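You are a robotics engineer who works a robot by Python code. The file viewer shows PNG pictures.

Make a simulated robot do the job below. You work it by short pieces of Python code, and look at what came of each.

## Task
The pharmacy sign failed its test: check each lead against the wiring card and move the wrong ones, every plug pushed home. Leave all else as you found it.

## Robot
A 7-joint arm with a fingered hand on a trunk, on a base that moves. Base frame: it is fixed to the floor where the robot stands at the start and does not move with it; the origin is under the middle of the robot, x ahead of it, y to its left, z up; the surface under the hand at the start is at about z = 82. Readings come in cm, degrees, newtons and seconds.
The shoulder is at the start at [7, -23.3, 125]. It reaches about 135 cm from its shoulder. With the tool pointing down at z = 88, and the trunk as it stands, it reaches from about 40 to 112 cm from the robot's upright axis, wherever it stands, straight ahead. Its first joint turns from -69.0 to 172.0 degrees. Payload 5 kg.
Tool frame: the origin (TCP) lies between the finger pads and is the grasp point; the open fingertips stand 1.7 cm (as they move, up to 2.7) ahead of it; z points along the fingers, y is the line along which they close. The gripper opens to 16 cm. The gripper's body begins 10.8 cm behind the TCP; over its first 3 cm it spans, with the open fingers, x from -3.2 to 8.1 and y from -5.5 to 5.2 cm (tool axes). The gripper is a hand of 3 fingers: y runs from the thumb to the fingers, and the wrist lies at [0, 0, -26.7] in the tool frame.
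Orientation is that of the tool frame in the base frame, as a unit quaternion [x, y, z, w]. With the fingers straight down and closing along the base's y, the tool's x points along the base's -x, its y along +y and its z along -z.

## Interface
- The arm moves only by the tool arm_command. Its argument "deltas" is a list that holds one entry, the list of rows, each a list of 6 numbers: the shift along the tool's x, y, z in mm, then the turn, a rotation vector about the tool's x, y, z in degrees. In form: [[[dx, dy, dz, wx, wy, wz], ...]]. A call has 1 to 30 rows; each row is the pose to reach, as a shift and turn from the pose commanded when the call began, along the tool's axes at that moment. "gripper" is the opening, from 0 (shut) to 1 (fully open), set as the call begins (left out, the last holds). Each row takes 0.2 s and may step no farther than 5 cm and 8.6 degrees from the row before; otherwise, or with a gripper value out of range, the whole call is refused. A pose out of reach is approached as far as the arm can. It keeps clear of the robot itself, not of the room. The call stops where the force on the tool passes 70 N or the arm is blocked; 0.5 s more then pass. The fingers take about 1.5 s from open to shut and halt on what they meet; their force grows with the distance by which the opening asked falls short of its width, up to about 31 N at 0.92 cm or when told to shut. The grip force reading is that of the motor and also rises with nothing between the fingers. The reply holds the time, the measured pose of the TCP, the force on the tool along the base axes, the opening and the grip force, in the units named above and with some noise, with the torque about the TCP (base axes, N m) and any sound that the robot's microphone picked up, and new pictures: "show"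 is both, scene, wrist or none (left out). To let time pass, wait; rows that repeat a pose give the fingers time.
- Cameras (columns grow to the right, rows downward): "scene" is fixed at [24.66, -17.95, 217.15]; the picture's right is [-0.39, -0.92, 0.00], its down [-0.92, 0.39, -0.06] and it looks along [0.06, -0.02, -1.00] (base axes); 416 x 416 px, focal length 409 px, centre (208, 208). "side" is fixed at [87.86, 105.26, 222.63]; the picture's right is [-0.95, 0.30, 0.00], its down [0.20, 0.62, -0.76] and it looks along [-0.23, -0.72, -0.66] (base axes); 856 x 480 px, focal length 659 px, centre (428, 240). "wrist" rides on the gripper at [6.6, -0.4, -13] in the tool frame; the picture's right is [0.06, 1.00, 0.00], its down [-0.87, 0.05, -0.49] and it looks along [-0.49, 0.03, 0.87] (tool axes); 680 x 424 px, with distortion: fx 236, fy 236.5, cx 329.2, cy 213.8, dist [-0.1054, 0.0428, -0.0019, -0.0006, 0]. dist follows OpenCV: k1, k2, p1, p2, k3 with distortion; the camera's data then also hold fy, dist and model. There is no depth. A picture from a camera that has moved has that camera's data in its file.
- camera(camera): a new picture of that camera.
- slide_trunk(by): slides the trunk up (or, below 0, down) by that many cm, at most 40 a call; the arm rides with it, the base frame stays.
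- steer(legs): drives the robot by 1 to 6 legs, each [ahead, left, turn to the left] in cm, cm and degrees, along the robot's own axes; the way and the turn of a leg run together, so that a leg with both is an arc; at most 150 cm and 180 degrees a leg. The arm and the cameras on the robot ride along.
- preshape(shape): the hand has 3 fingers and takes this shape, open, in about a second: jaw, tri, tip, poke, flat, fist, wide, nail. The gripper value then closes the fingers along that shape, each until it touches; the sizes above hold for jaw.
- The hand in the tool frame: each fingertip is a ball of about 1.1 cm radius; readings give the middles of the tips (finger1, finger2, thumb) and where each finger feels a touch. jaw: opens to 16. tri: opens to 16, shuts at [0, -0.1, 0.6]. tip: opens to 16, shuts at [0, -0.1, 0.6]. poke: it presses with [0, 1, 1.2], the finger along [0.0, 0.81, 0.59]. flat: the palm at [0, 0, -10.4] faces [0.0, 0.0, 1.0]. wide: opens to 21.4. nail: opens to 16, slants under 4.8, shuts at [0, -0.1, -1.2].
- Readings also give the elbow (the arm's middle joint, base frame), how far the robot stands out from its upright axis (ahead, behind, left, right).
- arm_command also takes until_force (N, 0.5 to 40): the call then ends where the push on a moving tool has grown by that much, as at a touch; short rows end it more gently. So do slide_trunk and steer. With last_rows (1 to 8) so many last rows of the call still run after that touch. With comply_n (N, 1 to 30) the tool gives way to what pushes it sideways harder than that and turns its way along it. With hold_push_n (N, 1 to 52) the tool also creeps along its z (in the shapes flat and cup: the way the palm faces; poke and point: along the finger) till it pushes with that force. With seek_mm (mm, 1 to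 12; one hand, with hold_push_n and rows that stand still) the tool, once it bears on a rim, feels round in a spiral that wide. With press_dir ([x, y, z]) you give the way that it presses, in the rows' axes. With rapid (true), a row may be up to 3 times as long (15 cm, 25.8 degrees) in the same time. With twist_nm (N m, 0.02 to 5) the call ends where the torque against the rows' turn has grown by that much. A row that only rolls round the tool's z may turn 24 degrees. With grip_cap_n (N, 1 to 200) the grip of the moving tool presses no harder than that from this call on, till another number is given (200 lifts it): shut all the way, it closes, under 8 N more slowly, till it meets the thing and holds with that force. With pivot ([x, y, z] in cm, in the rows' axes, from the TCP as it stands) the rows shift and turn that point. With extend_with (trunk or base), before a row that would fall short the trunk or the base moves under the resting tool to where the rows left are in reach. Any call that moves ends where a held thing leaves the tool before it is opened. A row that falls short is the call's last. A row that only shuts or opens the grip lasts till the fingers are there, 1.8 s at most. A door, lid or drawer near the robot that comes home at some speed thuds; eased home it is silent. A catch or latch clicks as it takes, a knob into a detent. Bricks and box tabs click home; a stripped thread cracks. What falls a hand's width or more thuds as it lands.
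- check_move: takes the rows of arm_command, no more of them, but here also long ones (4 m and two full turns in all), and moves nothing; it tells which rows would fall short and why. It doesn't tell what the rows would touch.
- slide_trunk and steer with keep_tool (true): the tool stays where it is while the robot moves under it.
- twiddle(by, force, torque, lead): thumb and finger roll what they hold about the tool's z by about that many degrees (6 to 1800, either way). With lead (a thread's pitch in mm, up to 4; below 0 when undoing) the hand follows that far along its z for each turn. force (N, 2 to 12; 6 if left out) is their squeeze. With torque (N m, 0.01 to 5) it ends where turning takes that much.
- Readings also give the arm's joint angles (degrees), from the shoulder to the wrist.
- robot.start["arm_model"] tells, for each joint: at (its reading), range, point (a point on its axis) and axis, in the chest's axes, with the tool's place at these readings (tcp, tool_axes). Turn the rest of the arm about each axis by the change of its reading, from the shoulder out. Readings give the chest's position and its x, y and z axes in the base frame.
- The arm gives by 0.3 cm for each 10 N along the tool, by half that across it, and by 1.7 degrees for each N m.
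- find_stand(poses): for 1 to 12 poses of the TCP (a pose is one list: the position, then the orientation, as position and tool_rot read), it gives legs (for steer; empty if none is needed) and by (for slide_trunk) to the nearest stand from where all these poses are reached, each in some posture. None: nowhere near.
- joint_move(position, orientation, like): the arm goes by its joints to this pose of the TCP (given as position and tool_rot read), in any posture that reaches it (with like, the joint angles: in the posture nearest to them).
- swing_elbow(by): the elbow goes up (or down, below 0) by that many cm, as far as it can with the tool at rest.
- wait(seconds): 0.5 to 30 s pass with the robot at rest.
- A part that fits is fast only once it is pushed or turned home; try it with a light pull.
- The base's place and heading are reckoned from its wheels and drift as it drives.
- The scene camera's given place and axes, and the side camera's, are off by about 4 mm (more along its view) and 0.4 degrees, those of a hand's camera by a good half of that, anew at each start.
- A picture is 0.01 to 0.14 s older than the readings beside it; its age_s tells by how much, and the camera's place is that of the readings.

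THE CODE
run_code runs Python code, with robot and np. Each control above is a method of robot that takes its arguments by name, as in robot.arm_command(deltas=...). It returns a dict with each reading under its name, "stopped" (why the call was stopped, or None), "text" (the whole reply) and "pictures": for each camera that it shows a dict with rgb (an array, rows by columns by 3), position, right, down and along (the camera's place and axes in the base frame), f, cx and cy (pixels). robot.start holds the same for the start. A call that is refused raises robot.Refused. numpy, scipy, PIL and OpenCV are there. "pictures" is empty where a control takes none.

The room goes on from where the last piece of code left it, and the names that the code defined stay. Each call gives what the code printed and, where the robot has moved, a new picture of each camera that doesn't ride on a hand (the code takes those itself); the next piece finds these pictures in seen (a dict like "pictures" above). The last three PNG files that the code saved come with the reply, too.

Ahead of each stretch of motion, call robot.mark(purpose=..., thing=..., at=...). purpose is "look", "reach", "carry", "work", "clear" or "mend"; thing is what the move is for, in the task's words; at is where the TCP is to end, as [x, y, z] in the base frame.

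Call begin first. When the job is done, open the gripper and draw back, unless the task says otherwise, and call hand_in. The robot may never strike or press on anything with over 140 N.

Request:
begin()

```text
The code runs in /workdir/runs/start0.
time: 0.0
position: [46.53, -30.62, 144.03]
tool_rot: [0.0, 1.0, 0.002, 0.0]
contact_force: [0.1, -0.5, 0.7]
moment: [0.0, 0.0, 0.02]
opening: 15.99
grip_force: 0.1
shape: jaw
fingertips: [[1.52, 8.99, 0.66], [-1.5, 9.07, 0.7], [0.03, -9.18, 0.52]]
joint angles: [3.1, 146.9, 35.6, 116.2, -83.6, 65.4, 48.7]
elbow: [7.52, -51.97, 173.51]
trunk travel left (down, up): [-64.0, 30.0]
robot x, y, heading: [0.3, -0.04, 0.1]
stands out: [52.7, 28.0, 28.0, 62.5]
chest position: [0.18, -0.51, 124.91]
chest axes: [[1.0, 0.0, -0.0018], [0.0, 1.0, 0.004], [0.0018, -0.004, 1.0]]
at 0 s; pictures: scene, side
```

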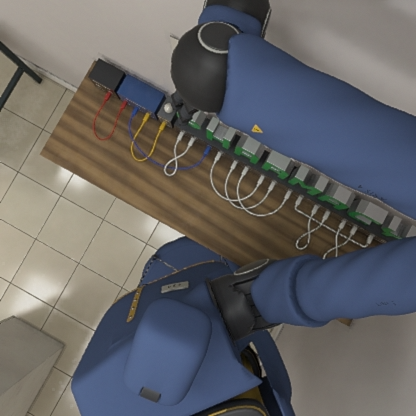

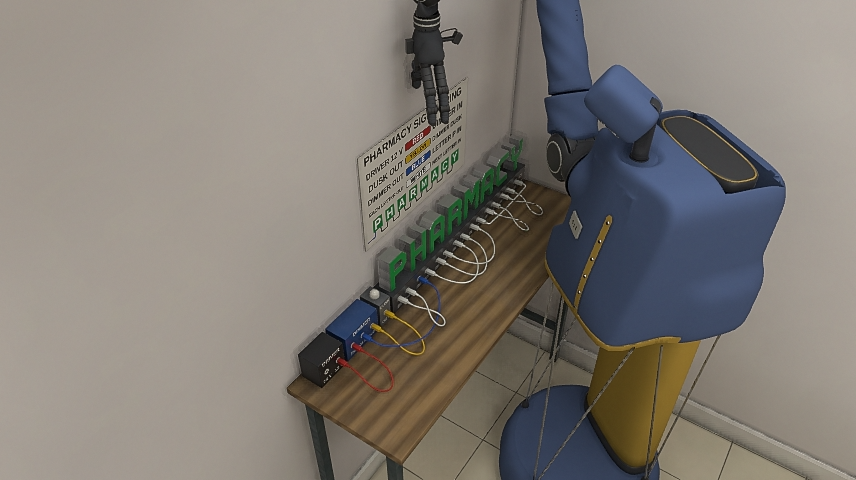

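```python
from PIL import Image
import cv2
print(robot.start.keys())
print(robot.start['arm_model'])
def save(p,name,crop=None,s=1):
    a=p['rgb'] if isinstance(p,dict) else p
    if crop: a=a[crop[1]:crop[3],crop[0]:crop[2]]
    if s!=1: a=cv2.resize(a,None,fx=s,fy=s,interpolation=cv2.INTER_CUBIC)
    Image.fromarray(a.astype(np.uint8)).save(name)
r=robot.camera(camera='wrist')
print(r['text'])
w=r['pictures']['wrist']; print({k:v for k,v in w.items() if k!='rgb'})
save(w,'w.png',s=2)
sd=robot.start['pictures']['side']; sc=robot.start['pictures']['scene']
print({k:v for k,v in sd.items() if k!='rgb'});print({k:v for k,v in sc.items() if k!='rgb'})
save(sd,'sd.png',(280,60,580,420),4)
save(sc,'sc.png',(60,40,416,300),4)
```

```text
dict_keys(['stopped', 'text', 'time', 'position', 'tool_rot', 'contact_force', 'moment', 'opening', 'grip_force', 'shape', 'fingertips', 'joint angles', 'elbow', 'trunk travel left (down, up)', 'robot x, y, heading', 'stands out', 'chest position', 'chest axes', 'pictures', 'arm_model'])
{'at': [3.13, 146.95, 35.61, 116.2, -83.55, 65.43, 48.7], 'range': [[-66.0, 170.0], [-23.0, 147.0], [-147.0, 147.0], [2.0, 144.0], [-84.0, 84.0], [-115.0, 115.0], [-172.0, 172.0]], 'point': [[6.78, -14.03, 0.12], [6.78, -22.82, 0.16], [5.98, -31.96, 14.29], [7.11, -51.42, 48.63], [39.37, -23.66, 50.1], [45.82, -29.34, 46.23], [45.85, -29.37, 40.73]], 'axis': [[0.0, -1.0, 0.004], [-0.9984, -0.0002, -0.0564], [-0.0473, -0.5421, 0.839], [-0.6063, 0.6831, 0.4072], [0.3081, -0.2703, 0.9121], [0.6604, 0.7509, -0.0006], [0.0045, -0.0047, -1.0]], 'slides': [False, False, False, False, False, False, False], 'tcp': [45.94, -29.47, 19.56], 'tool_axes': [[-1.0, 0.0006, -0.0045], [0.0006, 1.0, -0.0047], [0.0045, -0.0047, -1.0]]}
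taken
{'position': array([ 39.68, -30.89, 157.02]), 'right': array([-0.0612,  0.9981,  0.0038]), 'down': array([0.8698, 0.0514, 0.4908]), 'along': array([ 0.4896,  0.0332, -0.8713]), 'f': 236.0, 'cx': 329.2, 'cy': 213.8, 'fy': 236.5, 'dist': array([-0.1054,  0.0428, -0.0019, -0.0006,  0.    ]), 'model': 'radial', 'age_s': 0.047}
{'position': array([ 87.86, 105.26, 222.63]), 'right': array([-0.9536,  0.3012,  0.    ]), 'down': array([ 0.1974,  0.6248, -0.7554]), 'along': array([-0.2275, -0.7203, -0.6553]), 'f': 659.4, 'cx': 428.0, 'cy': 240.0, 'age_s': 0.047}
{'position': array([ 24.66, -17.95, 217.15]), 'right': array([-0.3863, -0.9224,  0.    ]), 'down': array([-0.9207,  0.3856, -0.0608]), 'along': array([ 0.0561, -0.0235, -0.9981]), 'f': 408.8, 'cx': 208.0, 'cy': 208.0, 'age_s': 0.031}
at 0 s; pictures: w.png, sd.png, sc.png
```

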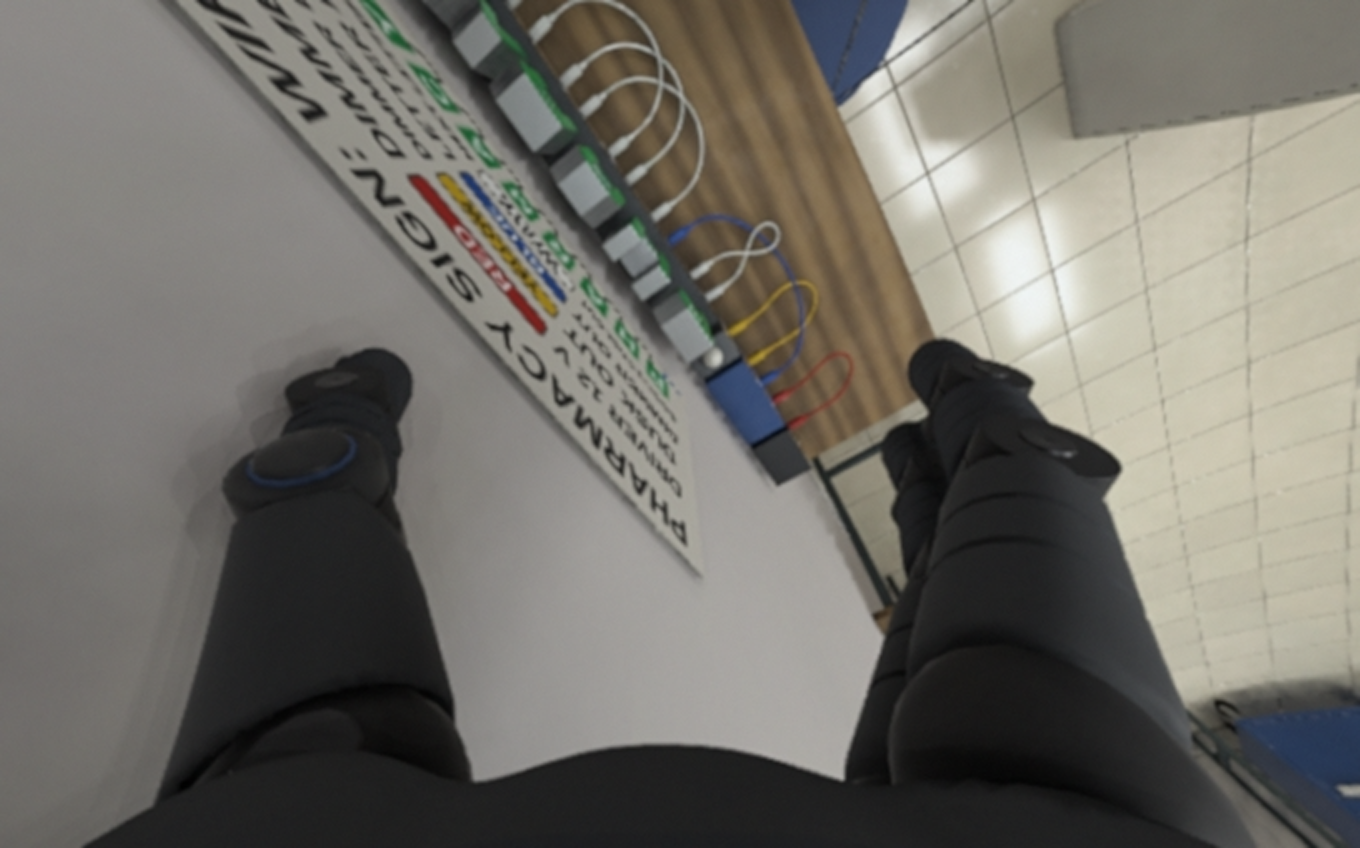

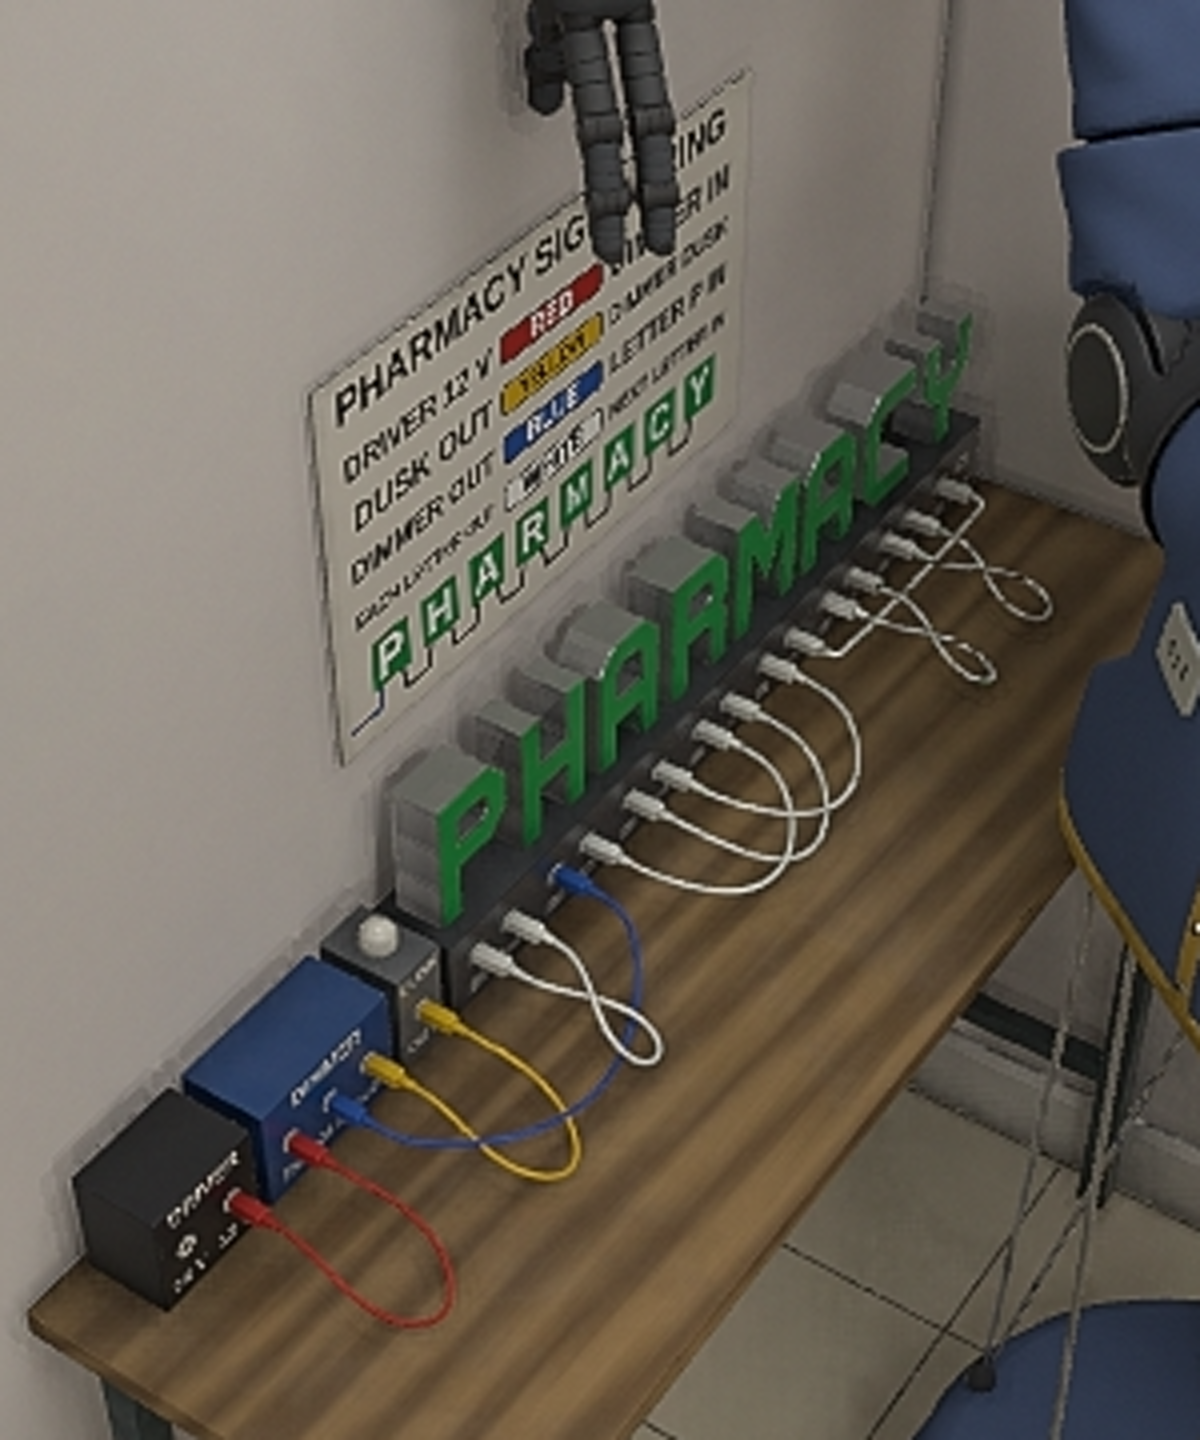

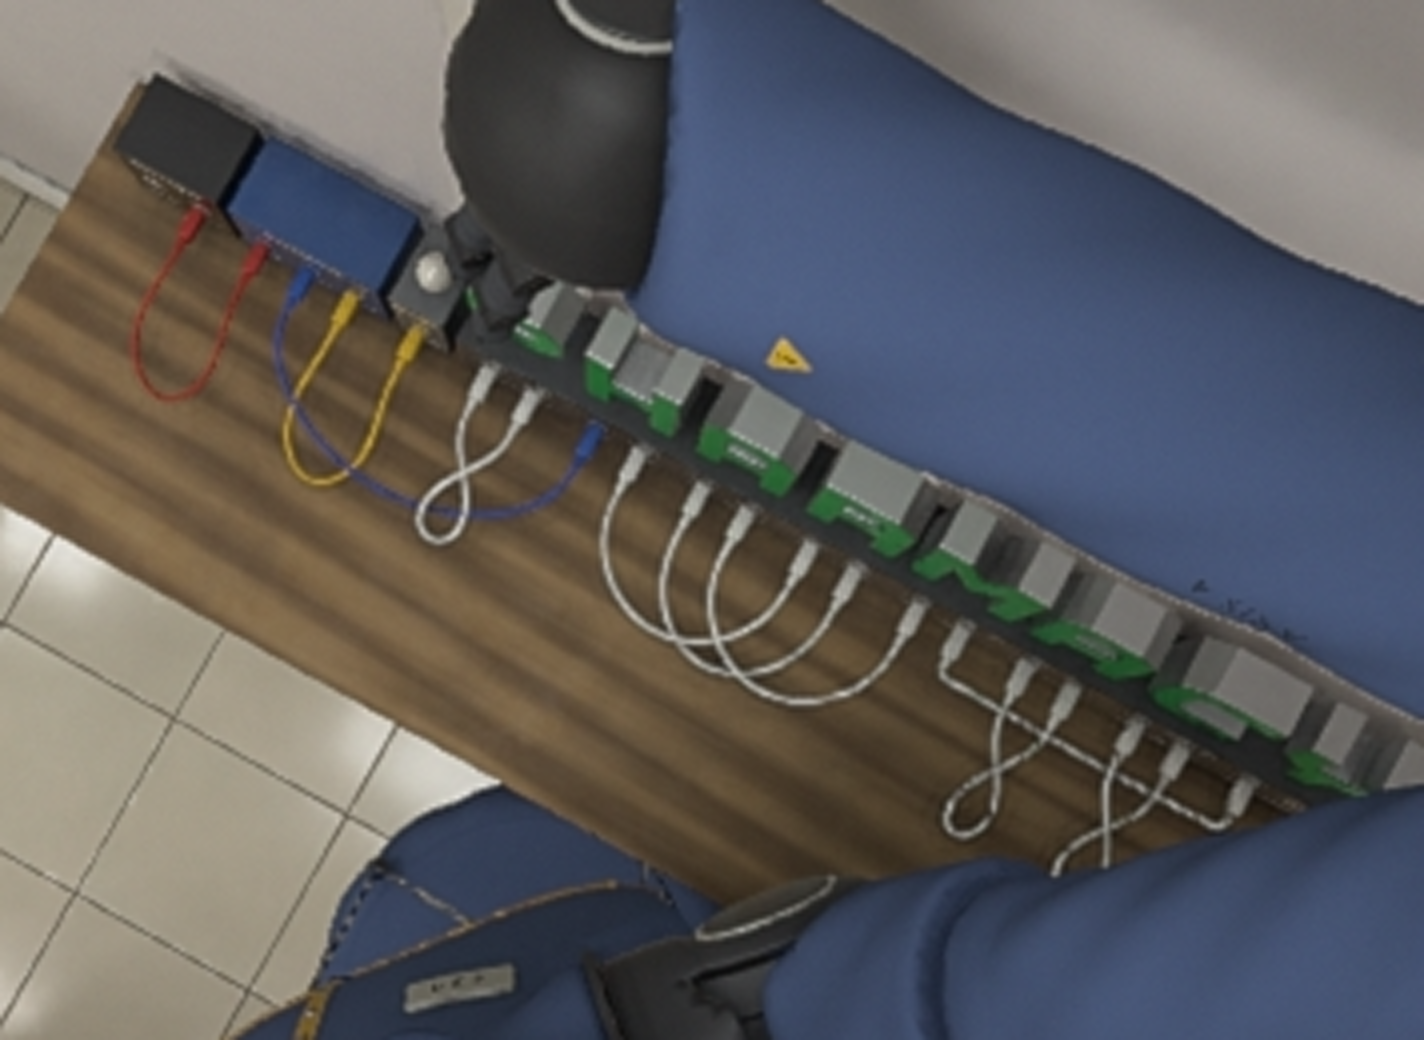

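```python
from scipy.spatial.transform import Rotation as Rot
def avgpic(cam,n=8):
    ps=[robot.camera(camera=cam)['pictures'][cam] for i in range(n)]
    p=dict(ps[-1]); p['rgb']=np.mean([q['rgb'].astype(float) for q in ps],0).round().astype(np.uint8)
    for k in ('position','right','down','along'): p[k]=np.mean([q[k] for q in ps],0)
    return p
def Kof(p): return np.array([[p['f'],0,p['cx']],[0,p.get('fy',p['f']),p['cy']],[0,0,1.]])
def Rof(p): return np.array([p['right'],p['down'],p['along']])
def ray(p,uv):
    d=np.array(p.get('dist',np.zeros(5)),float)
    n=cv2.undistortPointsIter(np.array([[uv]],float),Kof(p),d,None,None,(3,100,1e-9))[0,0]
    v=Rof(p).T@np.array([n[0],n[1],1]); return np.array(p['position']),v/np.linalg.norm(v)
def proj(p,X):
    X=np.atleast_2d(X).astype(float); c=(X-p['position'])@Rof(p).T
    uv,_=cv2.projectPoints(c,np.zeros(3),np.zeros(3),Kof(p),np.array(p.get('dist',np.zeros(5)),float))
    return uv[:,0]
def tri(obs):
    A=np.zeros((3,3));b=np.zeros(3)
    rs=[ray(p,uv) for p,uv in obs]
    for o,v in rs:
        M=np.eye(3)-np.outer(v,v);A+=M;b+=M@o
    X=np.linalg.solve(A,b)
    return X,[round(float(np.linalg.norm(np.cross(X-o,v))),2) for o,v in rs]
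def onz(p,uv,z):
    o,v=ray(p,uv); return o+v*(z-o[2])/v[2]
sd=avgpic('side');sc=avgpic('scene');w0=avgpic('wrist')
SD=lambda u,v:(280+(u+.5)/4-.5,60+(v+.5)/4-.5)
SC=lambda u,v:(60+(u+.5)/4-.5,40+(v+.5)/4-.5)
sdp=[(252,1210),(310,1150),(347,1109),(386,1072),(438,1017),(492,960),(525,927),(571,880),(602,851),(645,805),(674,775),(714,735),(742,707),(780,668),(805,642),(842,604),(864,582),(898,545),(922,523),(956,490)]
scp=[(192,225),(254,260),(299,286),(345,311),(410,346),(483,385),(527,407),(591,443),(632,467),(697,501),(740,525),(804,559),(848,583),(914,617),(957,641),(1022,677),(1066,700),(1131,737),(1175,760),(1241,797)]
P=[]
for a,b in zip(sdp,scp):
    X,e=tri([(sd,SD(*a)),(sc,SC(*b))]);P.append(X);print(X.round(2),e)
P=np.array(P);print(np.linalg.norm(np.diff(P,axis=0),axis=1).round(2))
save(sd,'sd.png',(290,270,440,410),8)
save(sd,'sd2.png',(420,130,560,300),8)
save(sd,'sd3.png',(350,70,480,260),7)
```

```text
[77.11 -4.73 87.49] [0.89, 0.89]
[72.45 -8.28 87.7 ] [0.88, 0.88]
[ 69.2  -10.88  87.71] [0.75, 0.75]
[ 65.92 -13.49  87.49] [0.79, 0.79]
[ 61.25 -17.23  87.55] [0.78, 0.78]
[ 56.13 -21.44  87.41] [0.74, 0.74]
[ 53.04 -23.97  87.38] [0.83, 0.83]
[ 48.42 -27.6   87.32] [0.79, 0.79]
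[ 45.34 -29.87  87.3 ] [0.81, 0.81]
[ 40.77 -33.58  87.39] [0.83, 0.83]
[ 37.65 -35.98  87.52] [0.83, 0.83]
[ 33.14 -39.63  87.35] [0.87, 0.87]
[ 29.98 -42.08  87.4 ] [0.91, 0.91]
[ 25.41 -45.86  87.25] [0.96, 0.96]
[ 22.34 -48.25  87.31] [0.94, 0.94]
[ 17.71 -51.85  87.4 ] [0.95, 0.95]
[ 14.67 -54.45  87.04] [0.94, 0.94]
[ 10.07 -58.01  87.26] [0.86, 0.86]
[  6.93 -60.47  87.14] [0.97, 0.97]
[  2.2  -64.14  87.04] [0.99, 0.99]
[5.86 4.16 4.2  5.98 6.63 3.99 5.88 3.82 5.89 3.94 5.8  4.   5.93 3.89
 5.87 4.02 5.82 3.99 5.99]
at 0 s; pictures: sd.png, sd2.png, sd3.png
```

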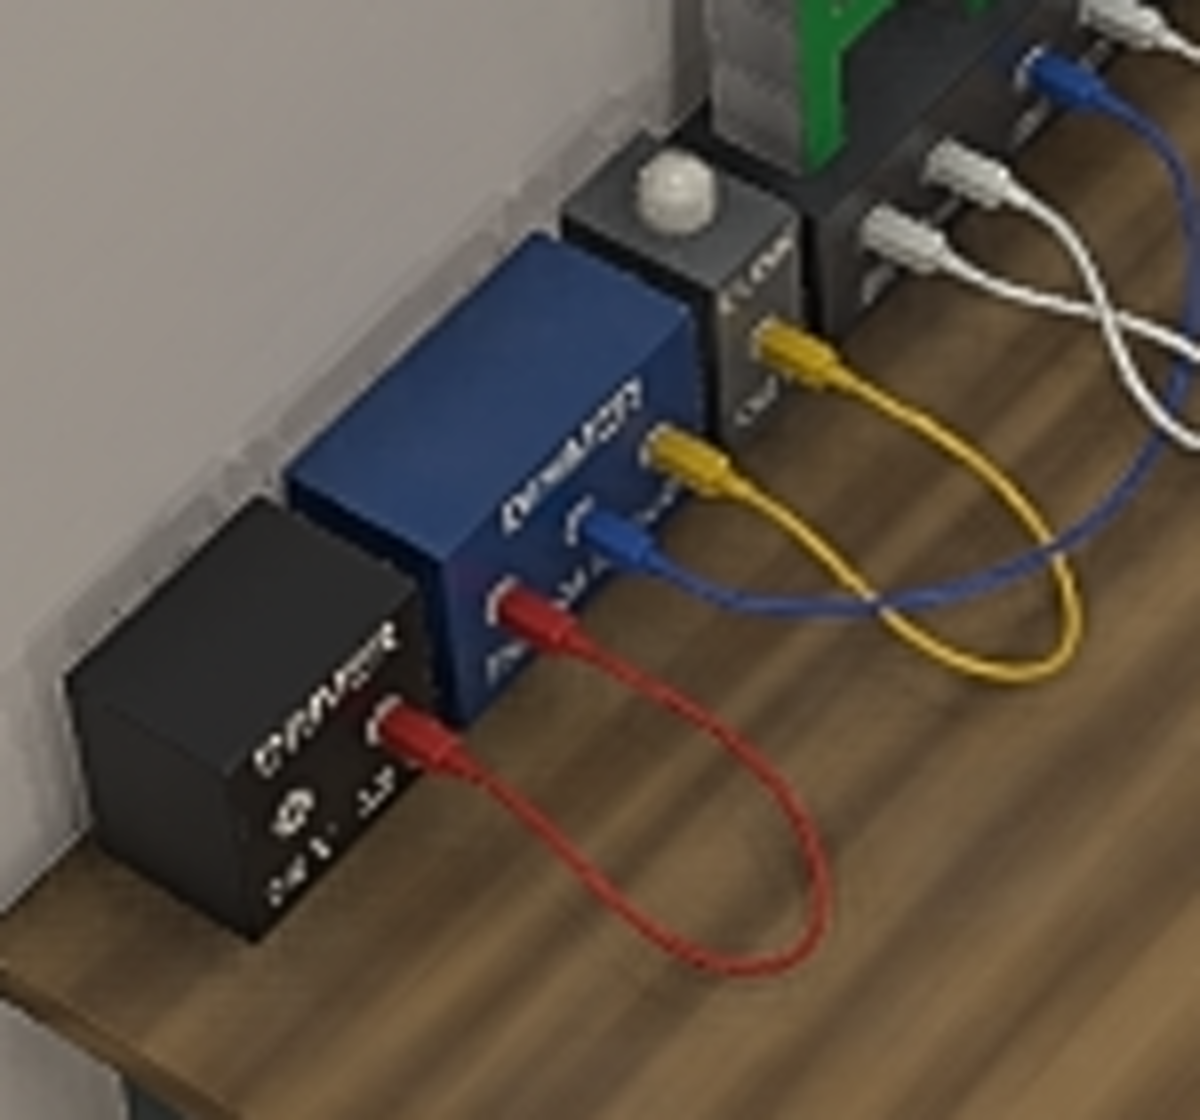

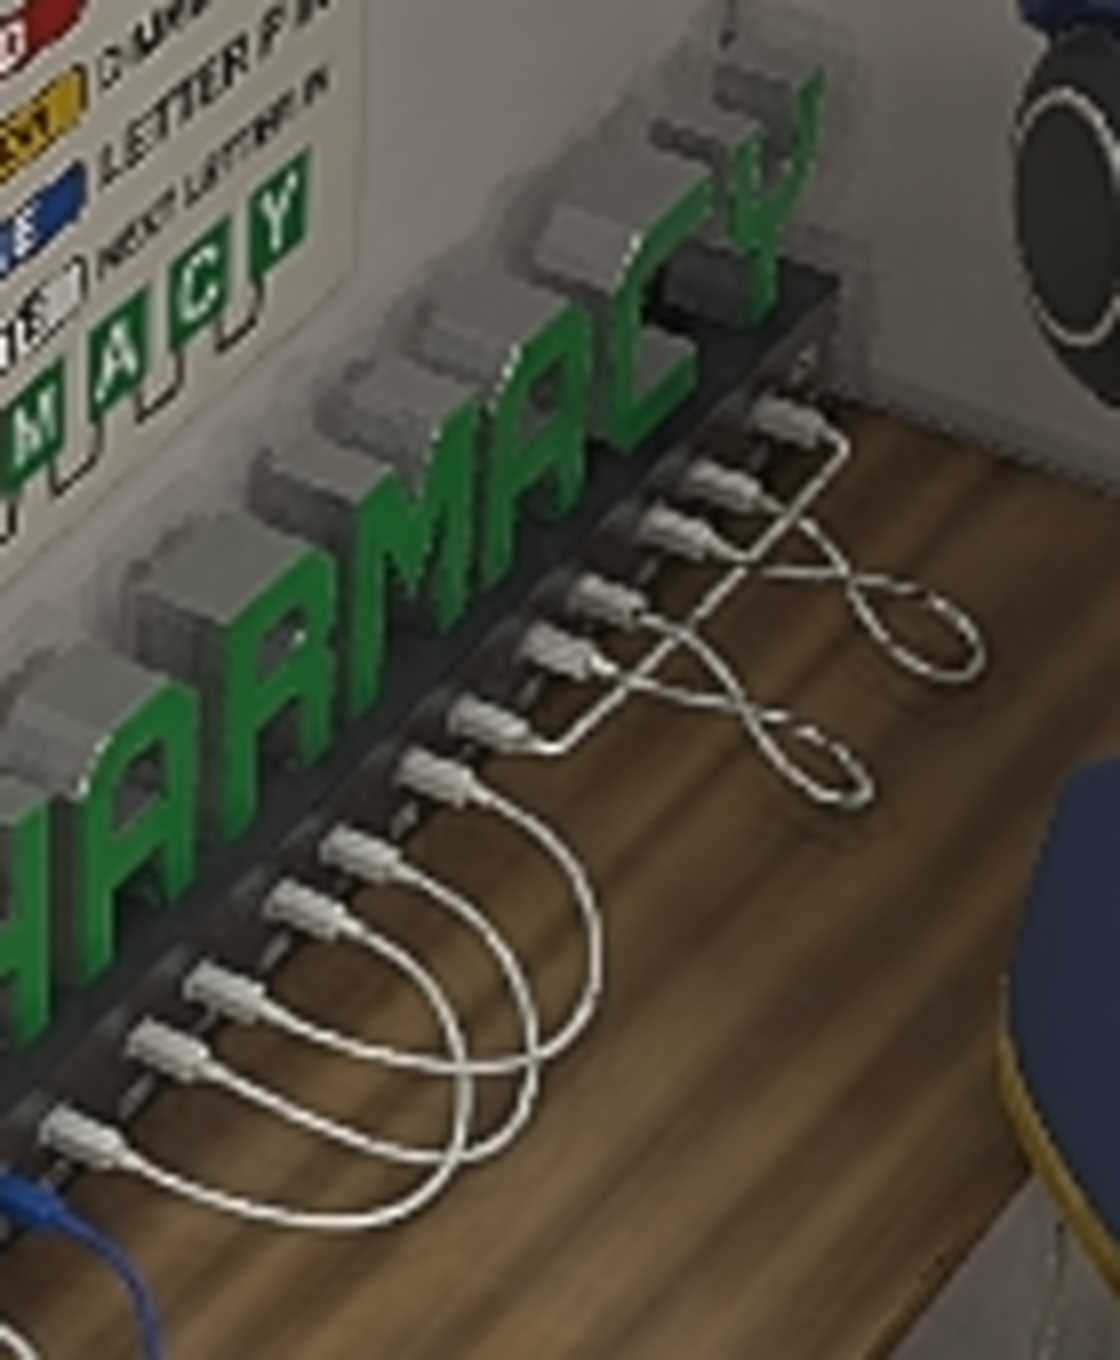

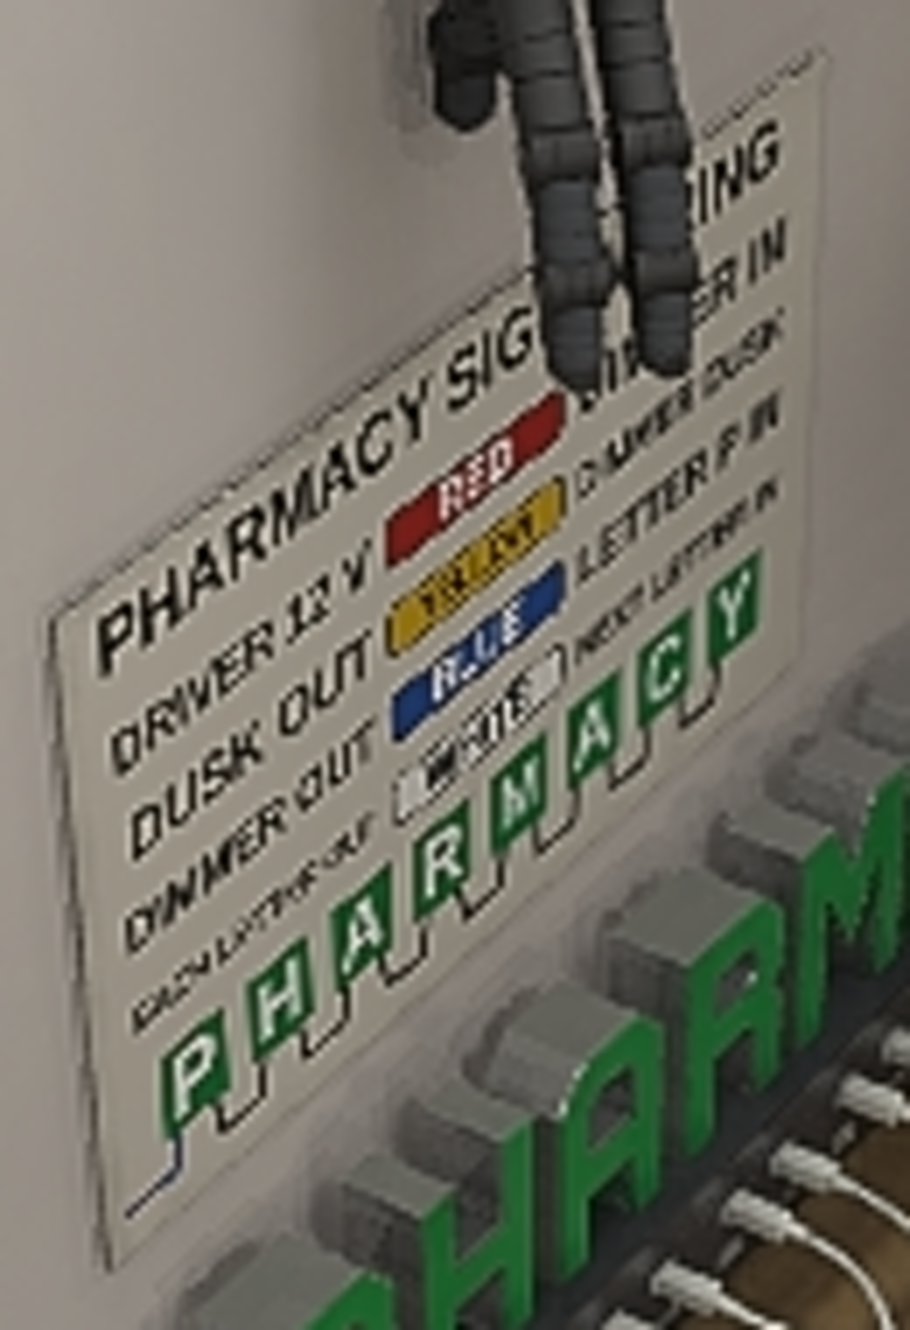

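```python
L=P[5:]
c=L.mean(0);u=np.linalg.svd(L[:,:2]-c[:2])[2][0]; u*=-np.sign(u[0])
yaw=np.degrees(np.arctan2(u[0],-u[1]));print(u,yaw)
Rw=Rot.from_euler('z',yaw,degrees=True).as_matrix(); O=np.array([L[0,0],L[0,1],0])
toW=lambda X:(np.array(X)-O)@Rw
print(toW(P).round(2))
print('robot',toW([0,0,0]),'tcp',toW(robot.start['position']),'elbow',toW(robot.start['elbow']))
for nm,uv in dict(tableFL=(401,463),tableBL=(287,390),tableBR=(522,177),tableR=(570,196),front=(547,277)).items(): print(nm,toW(onz(sd,uv,82)).round(1))
for nm,uv in dict(tableFL=(41,153),tableBL=(95,61),front=(240,268),fr=(349,326)).items(): print(nm,toW(onz(sc,uv,82)).round(1))
for nm,uv in dict(wall1=(680,412),wall2=(840,478),wall0=(560,352),back=(375,478)).items(): print(nm,toW(onz(sd,uv,0)).round(1))
X,e=tri([(sd,SD(312,388)),(w0,(701/2,574/2))]);print('card TL',toW(X),e)
X,e=tri([(sd,SD(378,936)),(w0,(714/2,356/2)),(sc,SC(432,270))]);print('dusk dome',toW(X),e)
X,e=tri([(sd,SD(492,960)),(w0,(716/2,291/2))]);print('s0',toW(X),e)
X,e=tri([(sc,SC(483,385)),(w0,(716/2,291/2))]);print('s0',toW(X),e)
for z in (0,30,60,80): print('grey',z,[toW(onz(sc,uv,z)).round(0) for uv in [(12,316),(68,350),(45,415)]],[toW(onz(w0,uv,z)).round(0) for uv in [(536,68),(528,12),(679,45)]])
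save(sc,'sc.png',s=3);save(sd,'sd.png',s=2)
```

```text
[-0.783405   -0.62151155] -51.57339968818899
[[-5.000e-02  2.682e+01  8.749e+01]
 [-1.700e-01  2.096e+01  8.770e+01]
 [-1.500e-01  1.681e+01  8.771e+01]
 [-1.500e-01  1.261e+01  8.749e+01]
 [-1.200e-01  6.630e+00  8.755e+01]
 [ 0.000e+00  0.000e+00  8.741e+01]
 [ 6.000e-02 -3.990e+00  8.738e+01]
 [ 3.000e-02 -9.870e+00  8.732e+01]
 [-1.000e-01 -1.369e+01  8.730e+01]
 [-4.000e-02 -1.958e+01  8.739e+01]
 [-1.000e-01 -2.352e+01  8.752e+01]
 [-4.000e-02 -2.931e+01  8.735e+01]
 [-9.000e-02 -3.331e+01  8.740e+01]
 [ 3.000e-02 -3.924e+01  8.725e+01]
 [-0.000e+00 -4.314e+01  8.731e+01]
 [-6.000e-02 -4.900e+01  8.740e+01]
 [ 9.000e-02 -5.300e+01  8.704e+01]
 [ 1.000e-02 -5.881e+01  8.726e+01]
 [-0.000e+00 -6.280e+01  8.714e+01]
 [-7.000e-02 -6.879e+01  8.704e+01]]
robot [-51.68468569 -30.64819094   0.        ] tcp [  1.22210789 -13.22704019 144.03      ] elbow [ -6.29736112 -57.05694078 173.51      ]
tableFL [-28.2  38.9  82. ]
tableBL [ 8.3 38.5 82. ]
tableBR [  2.4 -79.1  82. ]
tableR [-17.  -78.4  82. ]
front [-28.6 -36.8  82. ]
tableFL [-25.9  39.2  82. ]
tableBL [10.1 39.1 82. ]
front [-27.3 -37.2  82. ]
fr [-26.6 -77.3  82. ]
wall1 [-76.8 -78.8   0. ]
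wall2 [-134.1  -83.5    0. ]
wall0 [-24.2 -79.9   0. ]
back [ 6.1 11.3  0. ]
card TL [  8.75497125   3.08977166 133.99075311] [0.01, 0.01]
dusk dome [ 4.73600912  6.49328486 92.60096519] [0.65, 0.57, 1.2]
s0 [-0.63181144 -0.35571338 87.16414536] [0.02, 0.02]
s0 [-0.47368128 -1.05874181 91.9925355 ] [0.65, 0.65]
grey 0 [array([-110.,   46.,    0.]), array([-111.,   12.,    0.]), array([-145.,    6.,    0.])] [array([-111.,   44.,    0.]), array([-111.,   14.,    0.]), array([-167.,   78.,    0.])]
grey 30 [array([-98.,  37.,  30.]), array([-99.,   7.,  30.]), array([-128.,    2.,   30.])] [array([-90.,  32.,  30.]), array([-91.,   8.,  30.]), array([-136.,   59.,   30.])]
grey 60 [array([-86.,  27.,  60.]), array([-86.,   2.,  60.]), array([-111.,   -2.,   60.])] [array([-69.,  20.,  60.]), array([-70.,   1.,  60.]), array([-105.,   41.,   60.])]
grey 80 [array([-78.,  21.,  80.]), array([-78.,  -1.,  80.]), array([-100.,   -5.,   80.])] [array([-56.,  12.,  80.]), array([-56.,  -3.,  80.]), array([-84.,  29.,  80.])]
at 0 s; pictures: sc.png, sd.png
```

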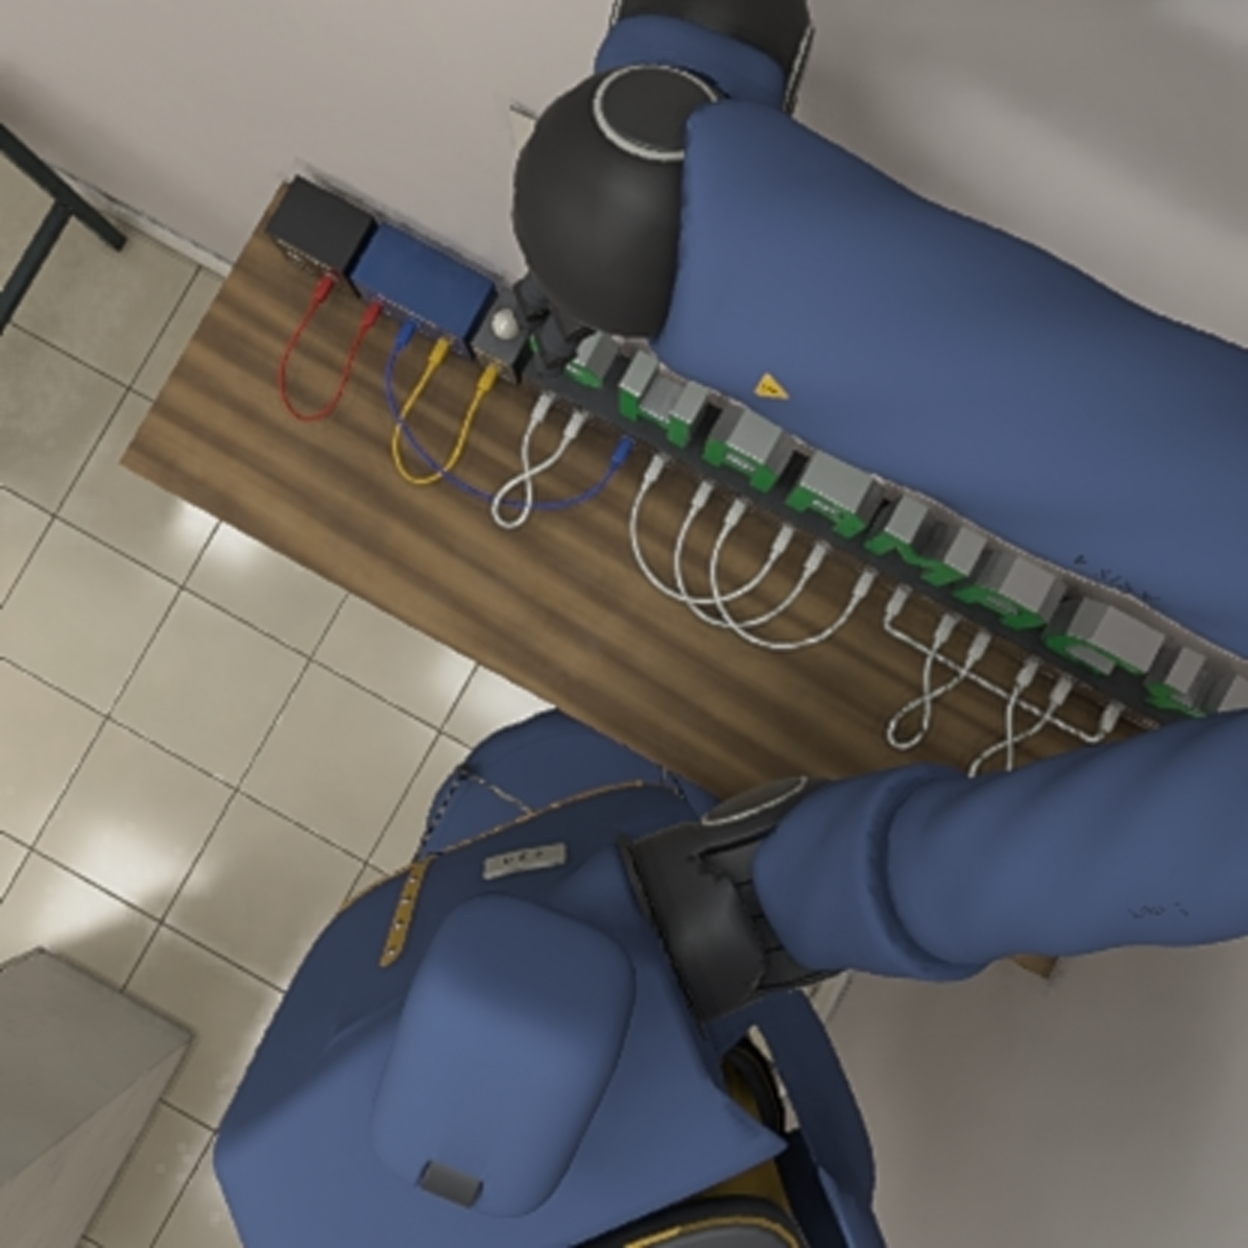

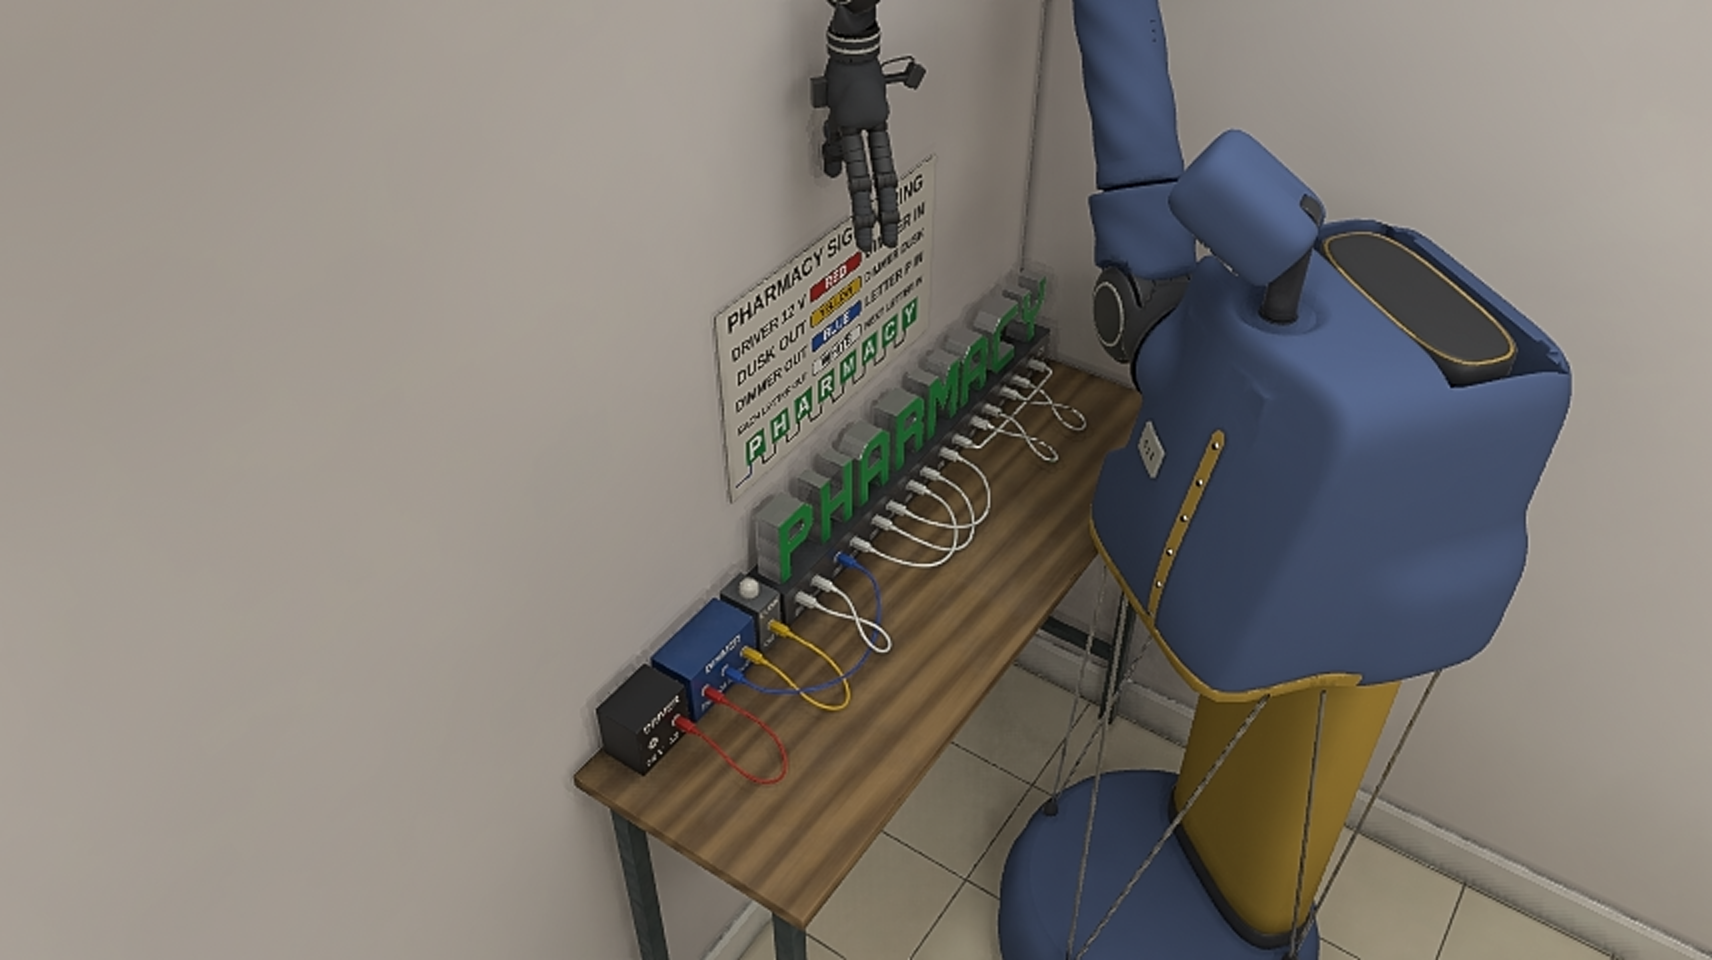

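```python
from scipy.optimize import least_squares
AM=robot.start['arm_model']
ax=np.array(AM['axis']);ax/=np.linalg.norm(ax,axis=1)[:,None];pt=np.array(AM['point']);q0=np.array(AM['at']);rng=np.array(AM['range'])
T0=np.array(AM['tool_axes']).T; T0=Rot.from_matrix(T0).as_matrix()
def fk(q):
    R=np.eye(3);t=np.zeros(3);pts=[]
    for i in range(7):
        pts.append(R@pt[i]+t)
        Ri=Rot.from_rotvec(ax[i]*np.radians(q[i]-q0[i])).as_matrix()
        t=R@(pt[i]-Ri@pt[i])+t;R=R@Ri
    return R@np.array(AM['tcp'])+t,R@T0,np.array(pts)
def toolW(t=28,roll=0,yw=0):
    R=np.diag([-1.,1,-1])
    return Rot.from_euler('z',yw,degrees=True).as_matrix()@Rot.from_euler('x',roll,degrees=True).as_matrix()@Rot.from_euler('y',-t,degrees=True).as_matrix()@R
print(toolW(28,-15).round(2))
rs=np.random.RandomState(0)
def sols(stand,pW,RW,n=25):
    x,y,h,zc=stand;Rc=Rot.from_euler('z',h,degrees=True).as_matrix();c=np.array([x,y,zc])
    p=Rc.T@(pW-c);R=Rc.T@RW;out=[]
    for k in range(n):
        qi=rs.uniform(rng[:,0]*.8+rng[:,1]*.2,rng[:,0]*.2+rng[:,1]*.8)
        def f(q):
            a,b,_=fk(q);return np.r_[a-p,30*Rot.from_matrix(b@R.T).as_rotvec()]
        s=least_squares(f,qi,bounds=(rng[:,0],rng[:,1]),max_nfev=40)
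        if s.cost<.01:
            out.append((s.x,Rc@fk(s.x)[2][3]+c))
    return sorted(out,key=lambda o:o[1][2])
import time
t0=time.time()
for stand in [(-72,-3,-25,145)]:
  for Y,roll in [(0,0),(-72.8,-15)]:
    print(stand,Y)
    for q,e in sols(stand,np.array([0,Y,87.]),toolW(28,roll),14): print(q.round(0),e.round(0))
print(time.time()-t0)
```

```text
[[-0.88  0.    0.47]
 [-0.12  0.97 -0.23]
 [-0.45 -0.26 -0.85]]
(-72, -3, -25, 145) 0
[ 21.  -5. -55.  98.  -9. -90. -48.] [-52. -29.  94.]
[ 21.  -6. -53.  97. -22. -90. -38.] [-52. -28.  94.]
[ 22.  -5. -62.  97.  26. -90. -77.] [-52. -29.  94.]
[ 21.  -6. -51.  97. -31. -90. -31.] [-52. -28.  94.]
[  24.   -8.  -66.   94.   62.  -90. -108.] [-49. -26.  95.]
[ 24. -10. -46.  93. -71. -90.   4.] [-48. -26.  96.]
[ 25. -10. -46.  91. -80. -90.  13.] [-47. -26.  97.]
[ 54.  -2. -80.  91. -82. -60.  53.] [-32. -41. 113.]
(-72, -3, -25, 145) -72.8
[  23.    1.   11.   88.  -13.  -80. -117.] [-54. -39.  95.]
[ 23.   7.   8.  87. -36. -77. -90.] [-55. -44.  96.]
[ 24.   8.   7.  86. -40. -77. -85.] [-56. -45.  96.]
[ 32.  29. -20.  84. -60. -59. -40.] [-60. -63. 105.]
[ 35.  33. -29.  84. -60. -54. -33.] [-60. -66. 108.]
[ 39.  37. -38.  84. -58. -50. -27.] [-61. -69. 111.]
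[ 45.  41. -49.  84. -56. -45. -21.] [-60. -72. 116.]
[ 61.  46. -77.  85. -49. -34.  -7.] [-58. -77. 126.]
[ 94. -22. 133.  87.  35. -23.  88.] [-20. -32. 146.]
[100. -15. 146.  88.  27. -19.  79.] [-21. -38. 151.]
1.3048632144927979
at 0 s; pictures: none, as the robot has not moved
```

```python
def swiv(q,Rc):
    pts=fk(q)[2];s=pts[1];w=pts[4];e=pts[3]
    d=(w-s)/np.linalg.norm(w-s);dn=np.array([0,0,-1.]);dn-=d*(dn@d);dn/=np.linalg.norm(dn);rt=np.cross(dn,d)
    return np.degrees(np.arctan2((e-s)@rt,(e-s)@dn))
def iks(stand,pW,RW,sw,qi=None):
    x,y,h,zc=stand;Rc=Rot.from_euler('z',h,degrees=True).as_matrix();c=np.array([x,y,zc])
    p=Rc.T@(pW-c);R=Rc.T@RW
    def f(q):
        a,b,_=fk(q);return np.r_[a-p,30*Rot.from_matrix(b@R.T).as_rotvec(),.02*(swiv(q,Rc)-sw)]
    s=least_squares(f,np.array([35,25,-30,80,-50,-50,-20.]) if qi is None else qi,bounds=(rng[:,0],rng[:,1]),max_nfev=80)
    return s.x,Rc@fk(s.x)[2][3]+c,s.cost
for stand in [(-70,0,0,150),(-70,0,-25,150),(-64,8,-25,150),(-75,-5,0,150),(-72,5,-25,135),(-60,10,-10,152)]:
  print(stand)
  for Y,roll in [(0,0),(-30,0),(-58.8,0),(-72.8,-15)]:
    for sw in (15,40,65):
        q,e,cst=iks(stand,np.array([0,Y,87.]),toolW(30,roll),sw);print('  ',Y,sw,q.round(0),e.round(0),round(cst,3))
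```

```text
(-70, 0, 0, 150)
   0 15 [ 18.  11. -32. 106. -81. -87.  24.] [-43. -32.  98.] 0.014
   0 40 [ 15.  15. -51. 109.  48. -87. -85.] [-46. -35.  98.] 0.02
   0 65 [ 47.  25. -74. 105. -81. -66.  64.] [-24. -43. 116.] 0.0
   -30 15 [  3.  12.   9. 112. -74. -75. -19.] [-57. -35.  96.] 0.0
   -30 40 [  6.  31. -10. 112. -69. -65.   0.] [-54. -51. 102.] 0.0
   -30 65 [ 18.  48. -35. 113. -59. -57.  15.] [-48. -63. 114.] 0.0
   -58.8 15 [  7.  20.  33.  96. -82. -61. -35.] [-54. -44.  99.] 0.0
   -58.8 40 [ -0.  35.  17.  98. -70. -48. -24.] [-60. -56. 105.] 0.0
   -58.8 65 [ -2.  52.  -1. 100. -56. -37. -13.] [-61. -67. 116.] 0.0
   -72.8 15 [  5.  20.  38.  92. -55. -66. -73.] [-55. -45.  99.] 0.0
   -72.8 40 [ -1.  36.  22.  92. -55. -54. -50.] [-61. -57. 105.] 0.0
   -72.8 65 [ -5.  52.   5.  93. -48. -43. -33.] [-62. -68. 116.] 0.0
(-70, 0, -25, 150)
   0 15 [ 16.  -4. -61.  97.  45. -82. -98.] [-55. -24.  97.] 0.0
   0 40 [ 36.   2. -66.  94. -67. -75.  22.] [-42. -37. 106.] 0.0
   0 65 [ 54.   3. -87.  94. -68. -61.  46.] [-32. -42. 117.] 0.0
   -30 15 [ 16.   7. -21. 101. -60. -74. -30.] [-59. -37.  97.] 0.0
   -30 40 [ 28.  20. -42. 100. -64. -63.  -4.] [-56. -51. 104.] 0.0
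   -30 65 [ 45.  29. -68. 101. -57. -52.  14.] [-50. -61. 116.] 0.0
   -58.8 15 [ 22.  14.  -0.  86. -71. -62. -42.] [-57. -46. 101.] 0.0
   -58.8 40 [ 27.  28. -22.  87. -64. -48. -26.] [-61. -58. 107.] 0.0
   -58.8 65 [ 40.  41. -49.  88. -54. -35. -12.] [-61. -68. 118.] 0.0
   -72.8 15 [ 22.  15.   3.  83. -42. -66. -80.] [-58. -47. 101.] 0.0
   -72.8 40 [ 27.  30. -18.  82. -49. -54. -52.] [-62. -59. 108.] 0.0
   -72.8 65 [ 39.  42. -46.  82. -47. -42. -31.] [-62. -68. 118.] 0.0
(-64, 8, -25, 150)
   0 15 [  11.    3.  -57.  107.   46.  -83. -103.] [-56. -21.  95.] 0.0
   0 40 [ 32.  11. -62. 104. -74. -75.  26.] [-42. -35. 104.] 0.0
   0 65 [ 51.  13. -84. 105. -70. -63.  46.] [-32. -42. 115.] 0.0
   -30 15 [ 12.  10. -12. 105. -74. -71. -25.] [-57. -30.  97.] 0.0
   -30 40 [ 21.  26. -32. 106. -67. -60.  -8.] [-57. -45. 103.] 0.0
   -30 65 [ 38.  37. -59. 107. -56. -50.   7.] [-53. -57. 115.] 0.0
   -58.8 15 [ 21.  17.   8.  85. -77. -59. -44.] [-54. -41. 102.] 0.0
   -58.8 40 [ 23.  32. -13.  87. -68. -44. -31.] [-60. -51. 108.] 0.0
   -58.8 65 [ 33.  46. -40.  89. -56. -31. -18.] [-61. -61. 118.] 0.0
   -72.8 15 [ 21.  18.  11.  81. -50. -63. -80.] [-55. -42. 102.] 0.0
   -72.8 40 [ 23.  33. -10.  80. -52. -50. -56.] [-60. -52. 108.] 0.0
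   -72.8 65 [ 33.  46. -37.  81. -47. -37. -38.] [-62. -61. 118.] 0.0
(-75, -5, 0, 150)
   0 15 [ 20.  11. -40. 102. -34. -86. -15.] [-47. -37.  99.] 0.028
   0 40 [ 34.  14. -50.  97. -80. -78.  40.] [-36. -39. 106.] 0.0
   0 65 [ 51.  20. -75.  97. -76. -64.  59.] [-26. -44. 117.] 0.0
   -30 15 [  7.  12.   1. 107. -63. -77. -24.] [-58. -40.  96.] 0.0
   -30 40 [ 14.  30. -19. 107. -67. -67.   3.] [-53. -55. 103.] 0.0
   -30 65 [ 28.  44. -46. 108. -60. -57.  21.] [-46. -65. 115.] 0.0
   -58.8 15 [  9.  19.  26.  95. -77. -64. -35.] [-56. -48.  99.] 0.0
   -58.8 40 [  6.  35.   9.  96. -67. -51. -21.] [-60. -61. 105.] 0.0
   -58.8 65 [  8.  52. -12.  98. -55. -39.  -8.] [-60. -72. 116.] 0.0
   -72.8 15 [  8.  19.  31.  92. -47. -68. -74.] [-58. -48.  99.] 0.0
   -72.8 40 [  3.  36.  14.  92. -52. -57. -47.] [-62. -62. 106.] 0.0
   -72.8 65 [  4.  53.  -6.  92. -48. -46. -28.] [-62. -72. 116.] 0.0
(-72, 5, -25, 135)
   0 15 [ 69.   5. -86. 103. -84. -48.  65.] [-28. -42. 115.] 0.701
   0 40 [ 69.   5. -86. 103. -84. -48.  66.] [-28. -42. 115.] 0.236
   0 65 [ 69.   5. -86. 103. -84. -48.  66.] [-28. -42. 115.] 0.018
   -30 15 [ 49.  27. -52. 105. -84. -49.  27.] [-49. -56. 103.] 0.312
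   -30 40 [ 49.  27. -53. 105. -84. -49.  27.] [-49. -56. 103.] 0.043
   -30 65 [ 56.  31. -64. 106. -77. -44.  30.] [-48. -60. 109.] 0.0
   -58.8 15 [ 39.  30. -19.  88. -84. -46. -11.] [-57. -58.  99.] 0.098
   -58.8 40 [ 40.  32. -22.  88. -82. -44. -10.] [-57. -59. 100.] 0.0
   -58.8 65 [ 52.  44. -50.  90. -68. -29.  -2.] [-60. -67. 111.] 0.0
   -72.8 15 [ 35.  20.   4.  81. -74. -69. -50.] [-54. -50.  94.] 0.0
   -72.8 40 [ 39.  34. -19.  81. -70. -53. -34.] [-59. -60. 101.] 0.0
   -72.8 65 [ 51.  46. -47.  83. -62. -38. -20.] [-61. -68. 112.] 0.0
(-60, 10, -10, 152)
   0 15 [   4.   11.  -48.  115.   66.  -80. -118.] [-53. -22.  97.] 0.0
   0 40 [ 19.  23. -48. 115. -72. -79.  25.] [-41. -36. 103.] 0.0
   0 65 [ 41.  29. -75. 115. -73. -69.  51.] [-28. -44. 115.] 0.0
   -30 15 [ -2.  11.  12. 114. -76. -69. -28.] [-57. -25.  97.] 0.0
   -30 40 [ -0.  30.  -6. 114. -65. -60. -14.] [-59. -41. 103.] 0.0
   -30 65 [  9.  47. -29. 115. -53. -53.  -1.] [-55. -55. 114.] 0.0
   -58.8 15 [  8.  20.  33.  92. -83. -57. -45.] [-51. -36. 101.] 0.0
   -58.8 40 [  1.  35.  16.  94. -70. -43. -35.] [-58. -47. 107.] 0.0
   -58.8 65 [ -0.  52.  -3.  96. -56. -31. -23.] [-61. -58. 117.] 0.0
   -72.8 15 [  8.  21.  36.  87. -57. -61. -79.] [-51. -38. 102.] 0.0
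   -72.8 40 [  2.  36.  19.  87. -55. -48. -59.] [-58. -48. 108.] 0.0
   -72.8 65 [ -0.  52.   0.  88. -47. -37. -43.] [-61. -58. 118.] 0.0
at 0 s; pictures: none, as the robot has not moved
```

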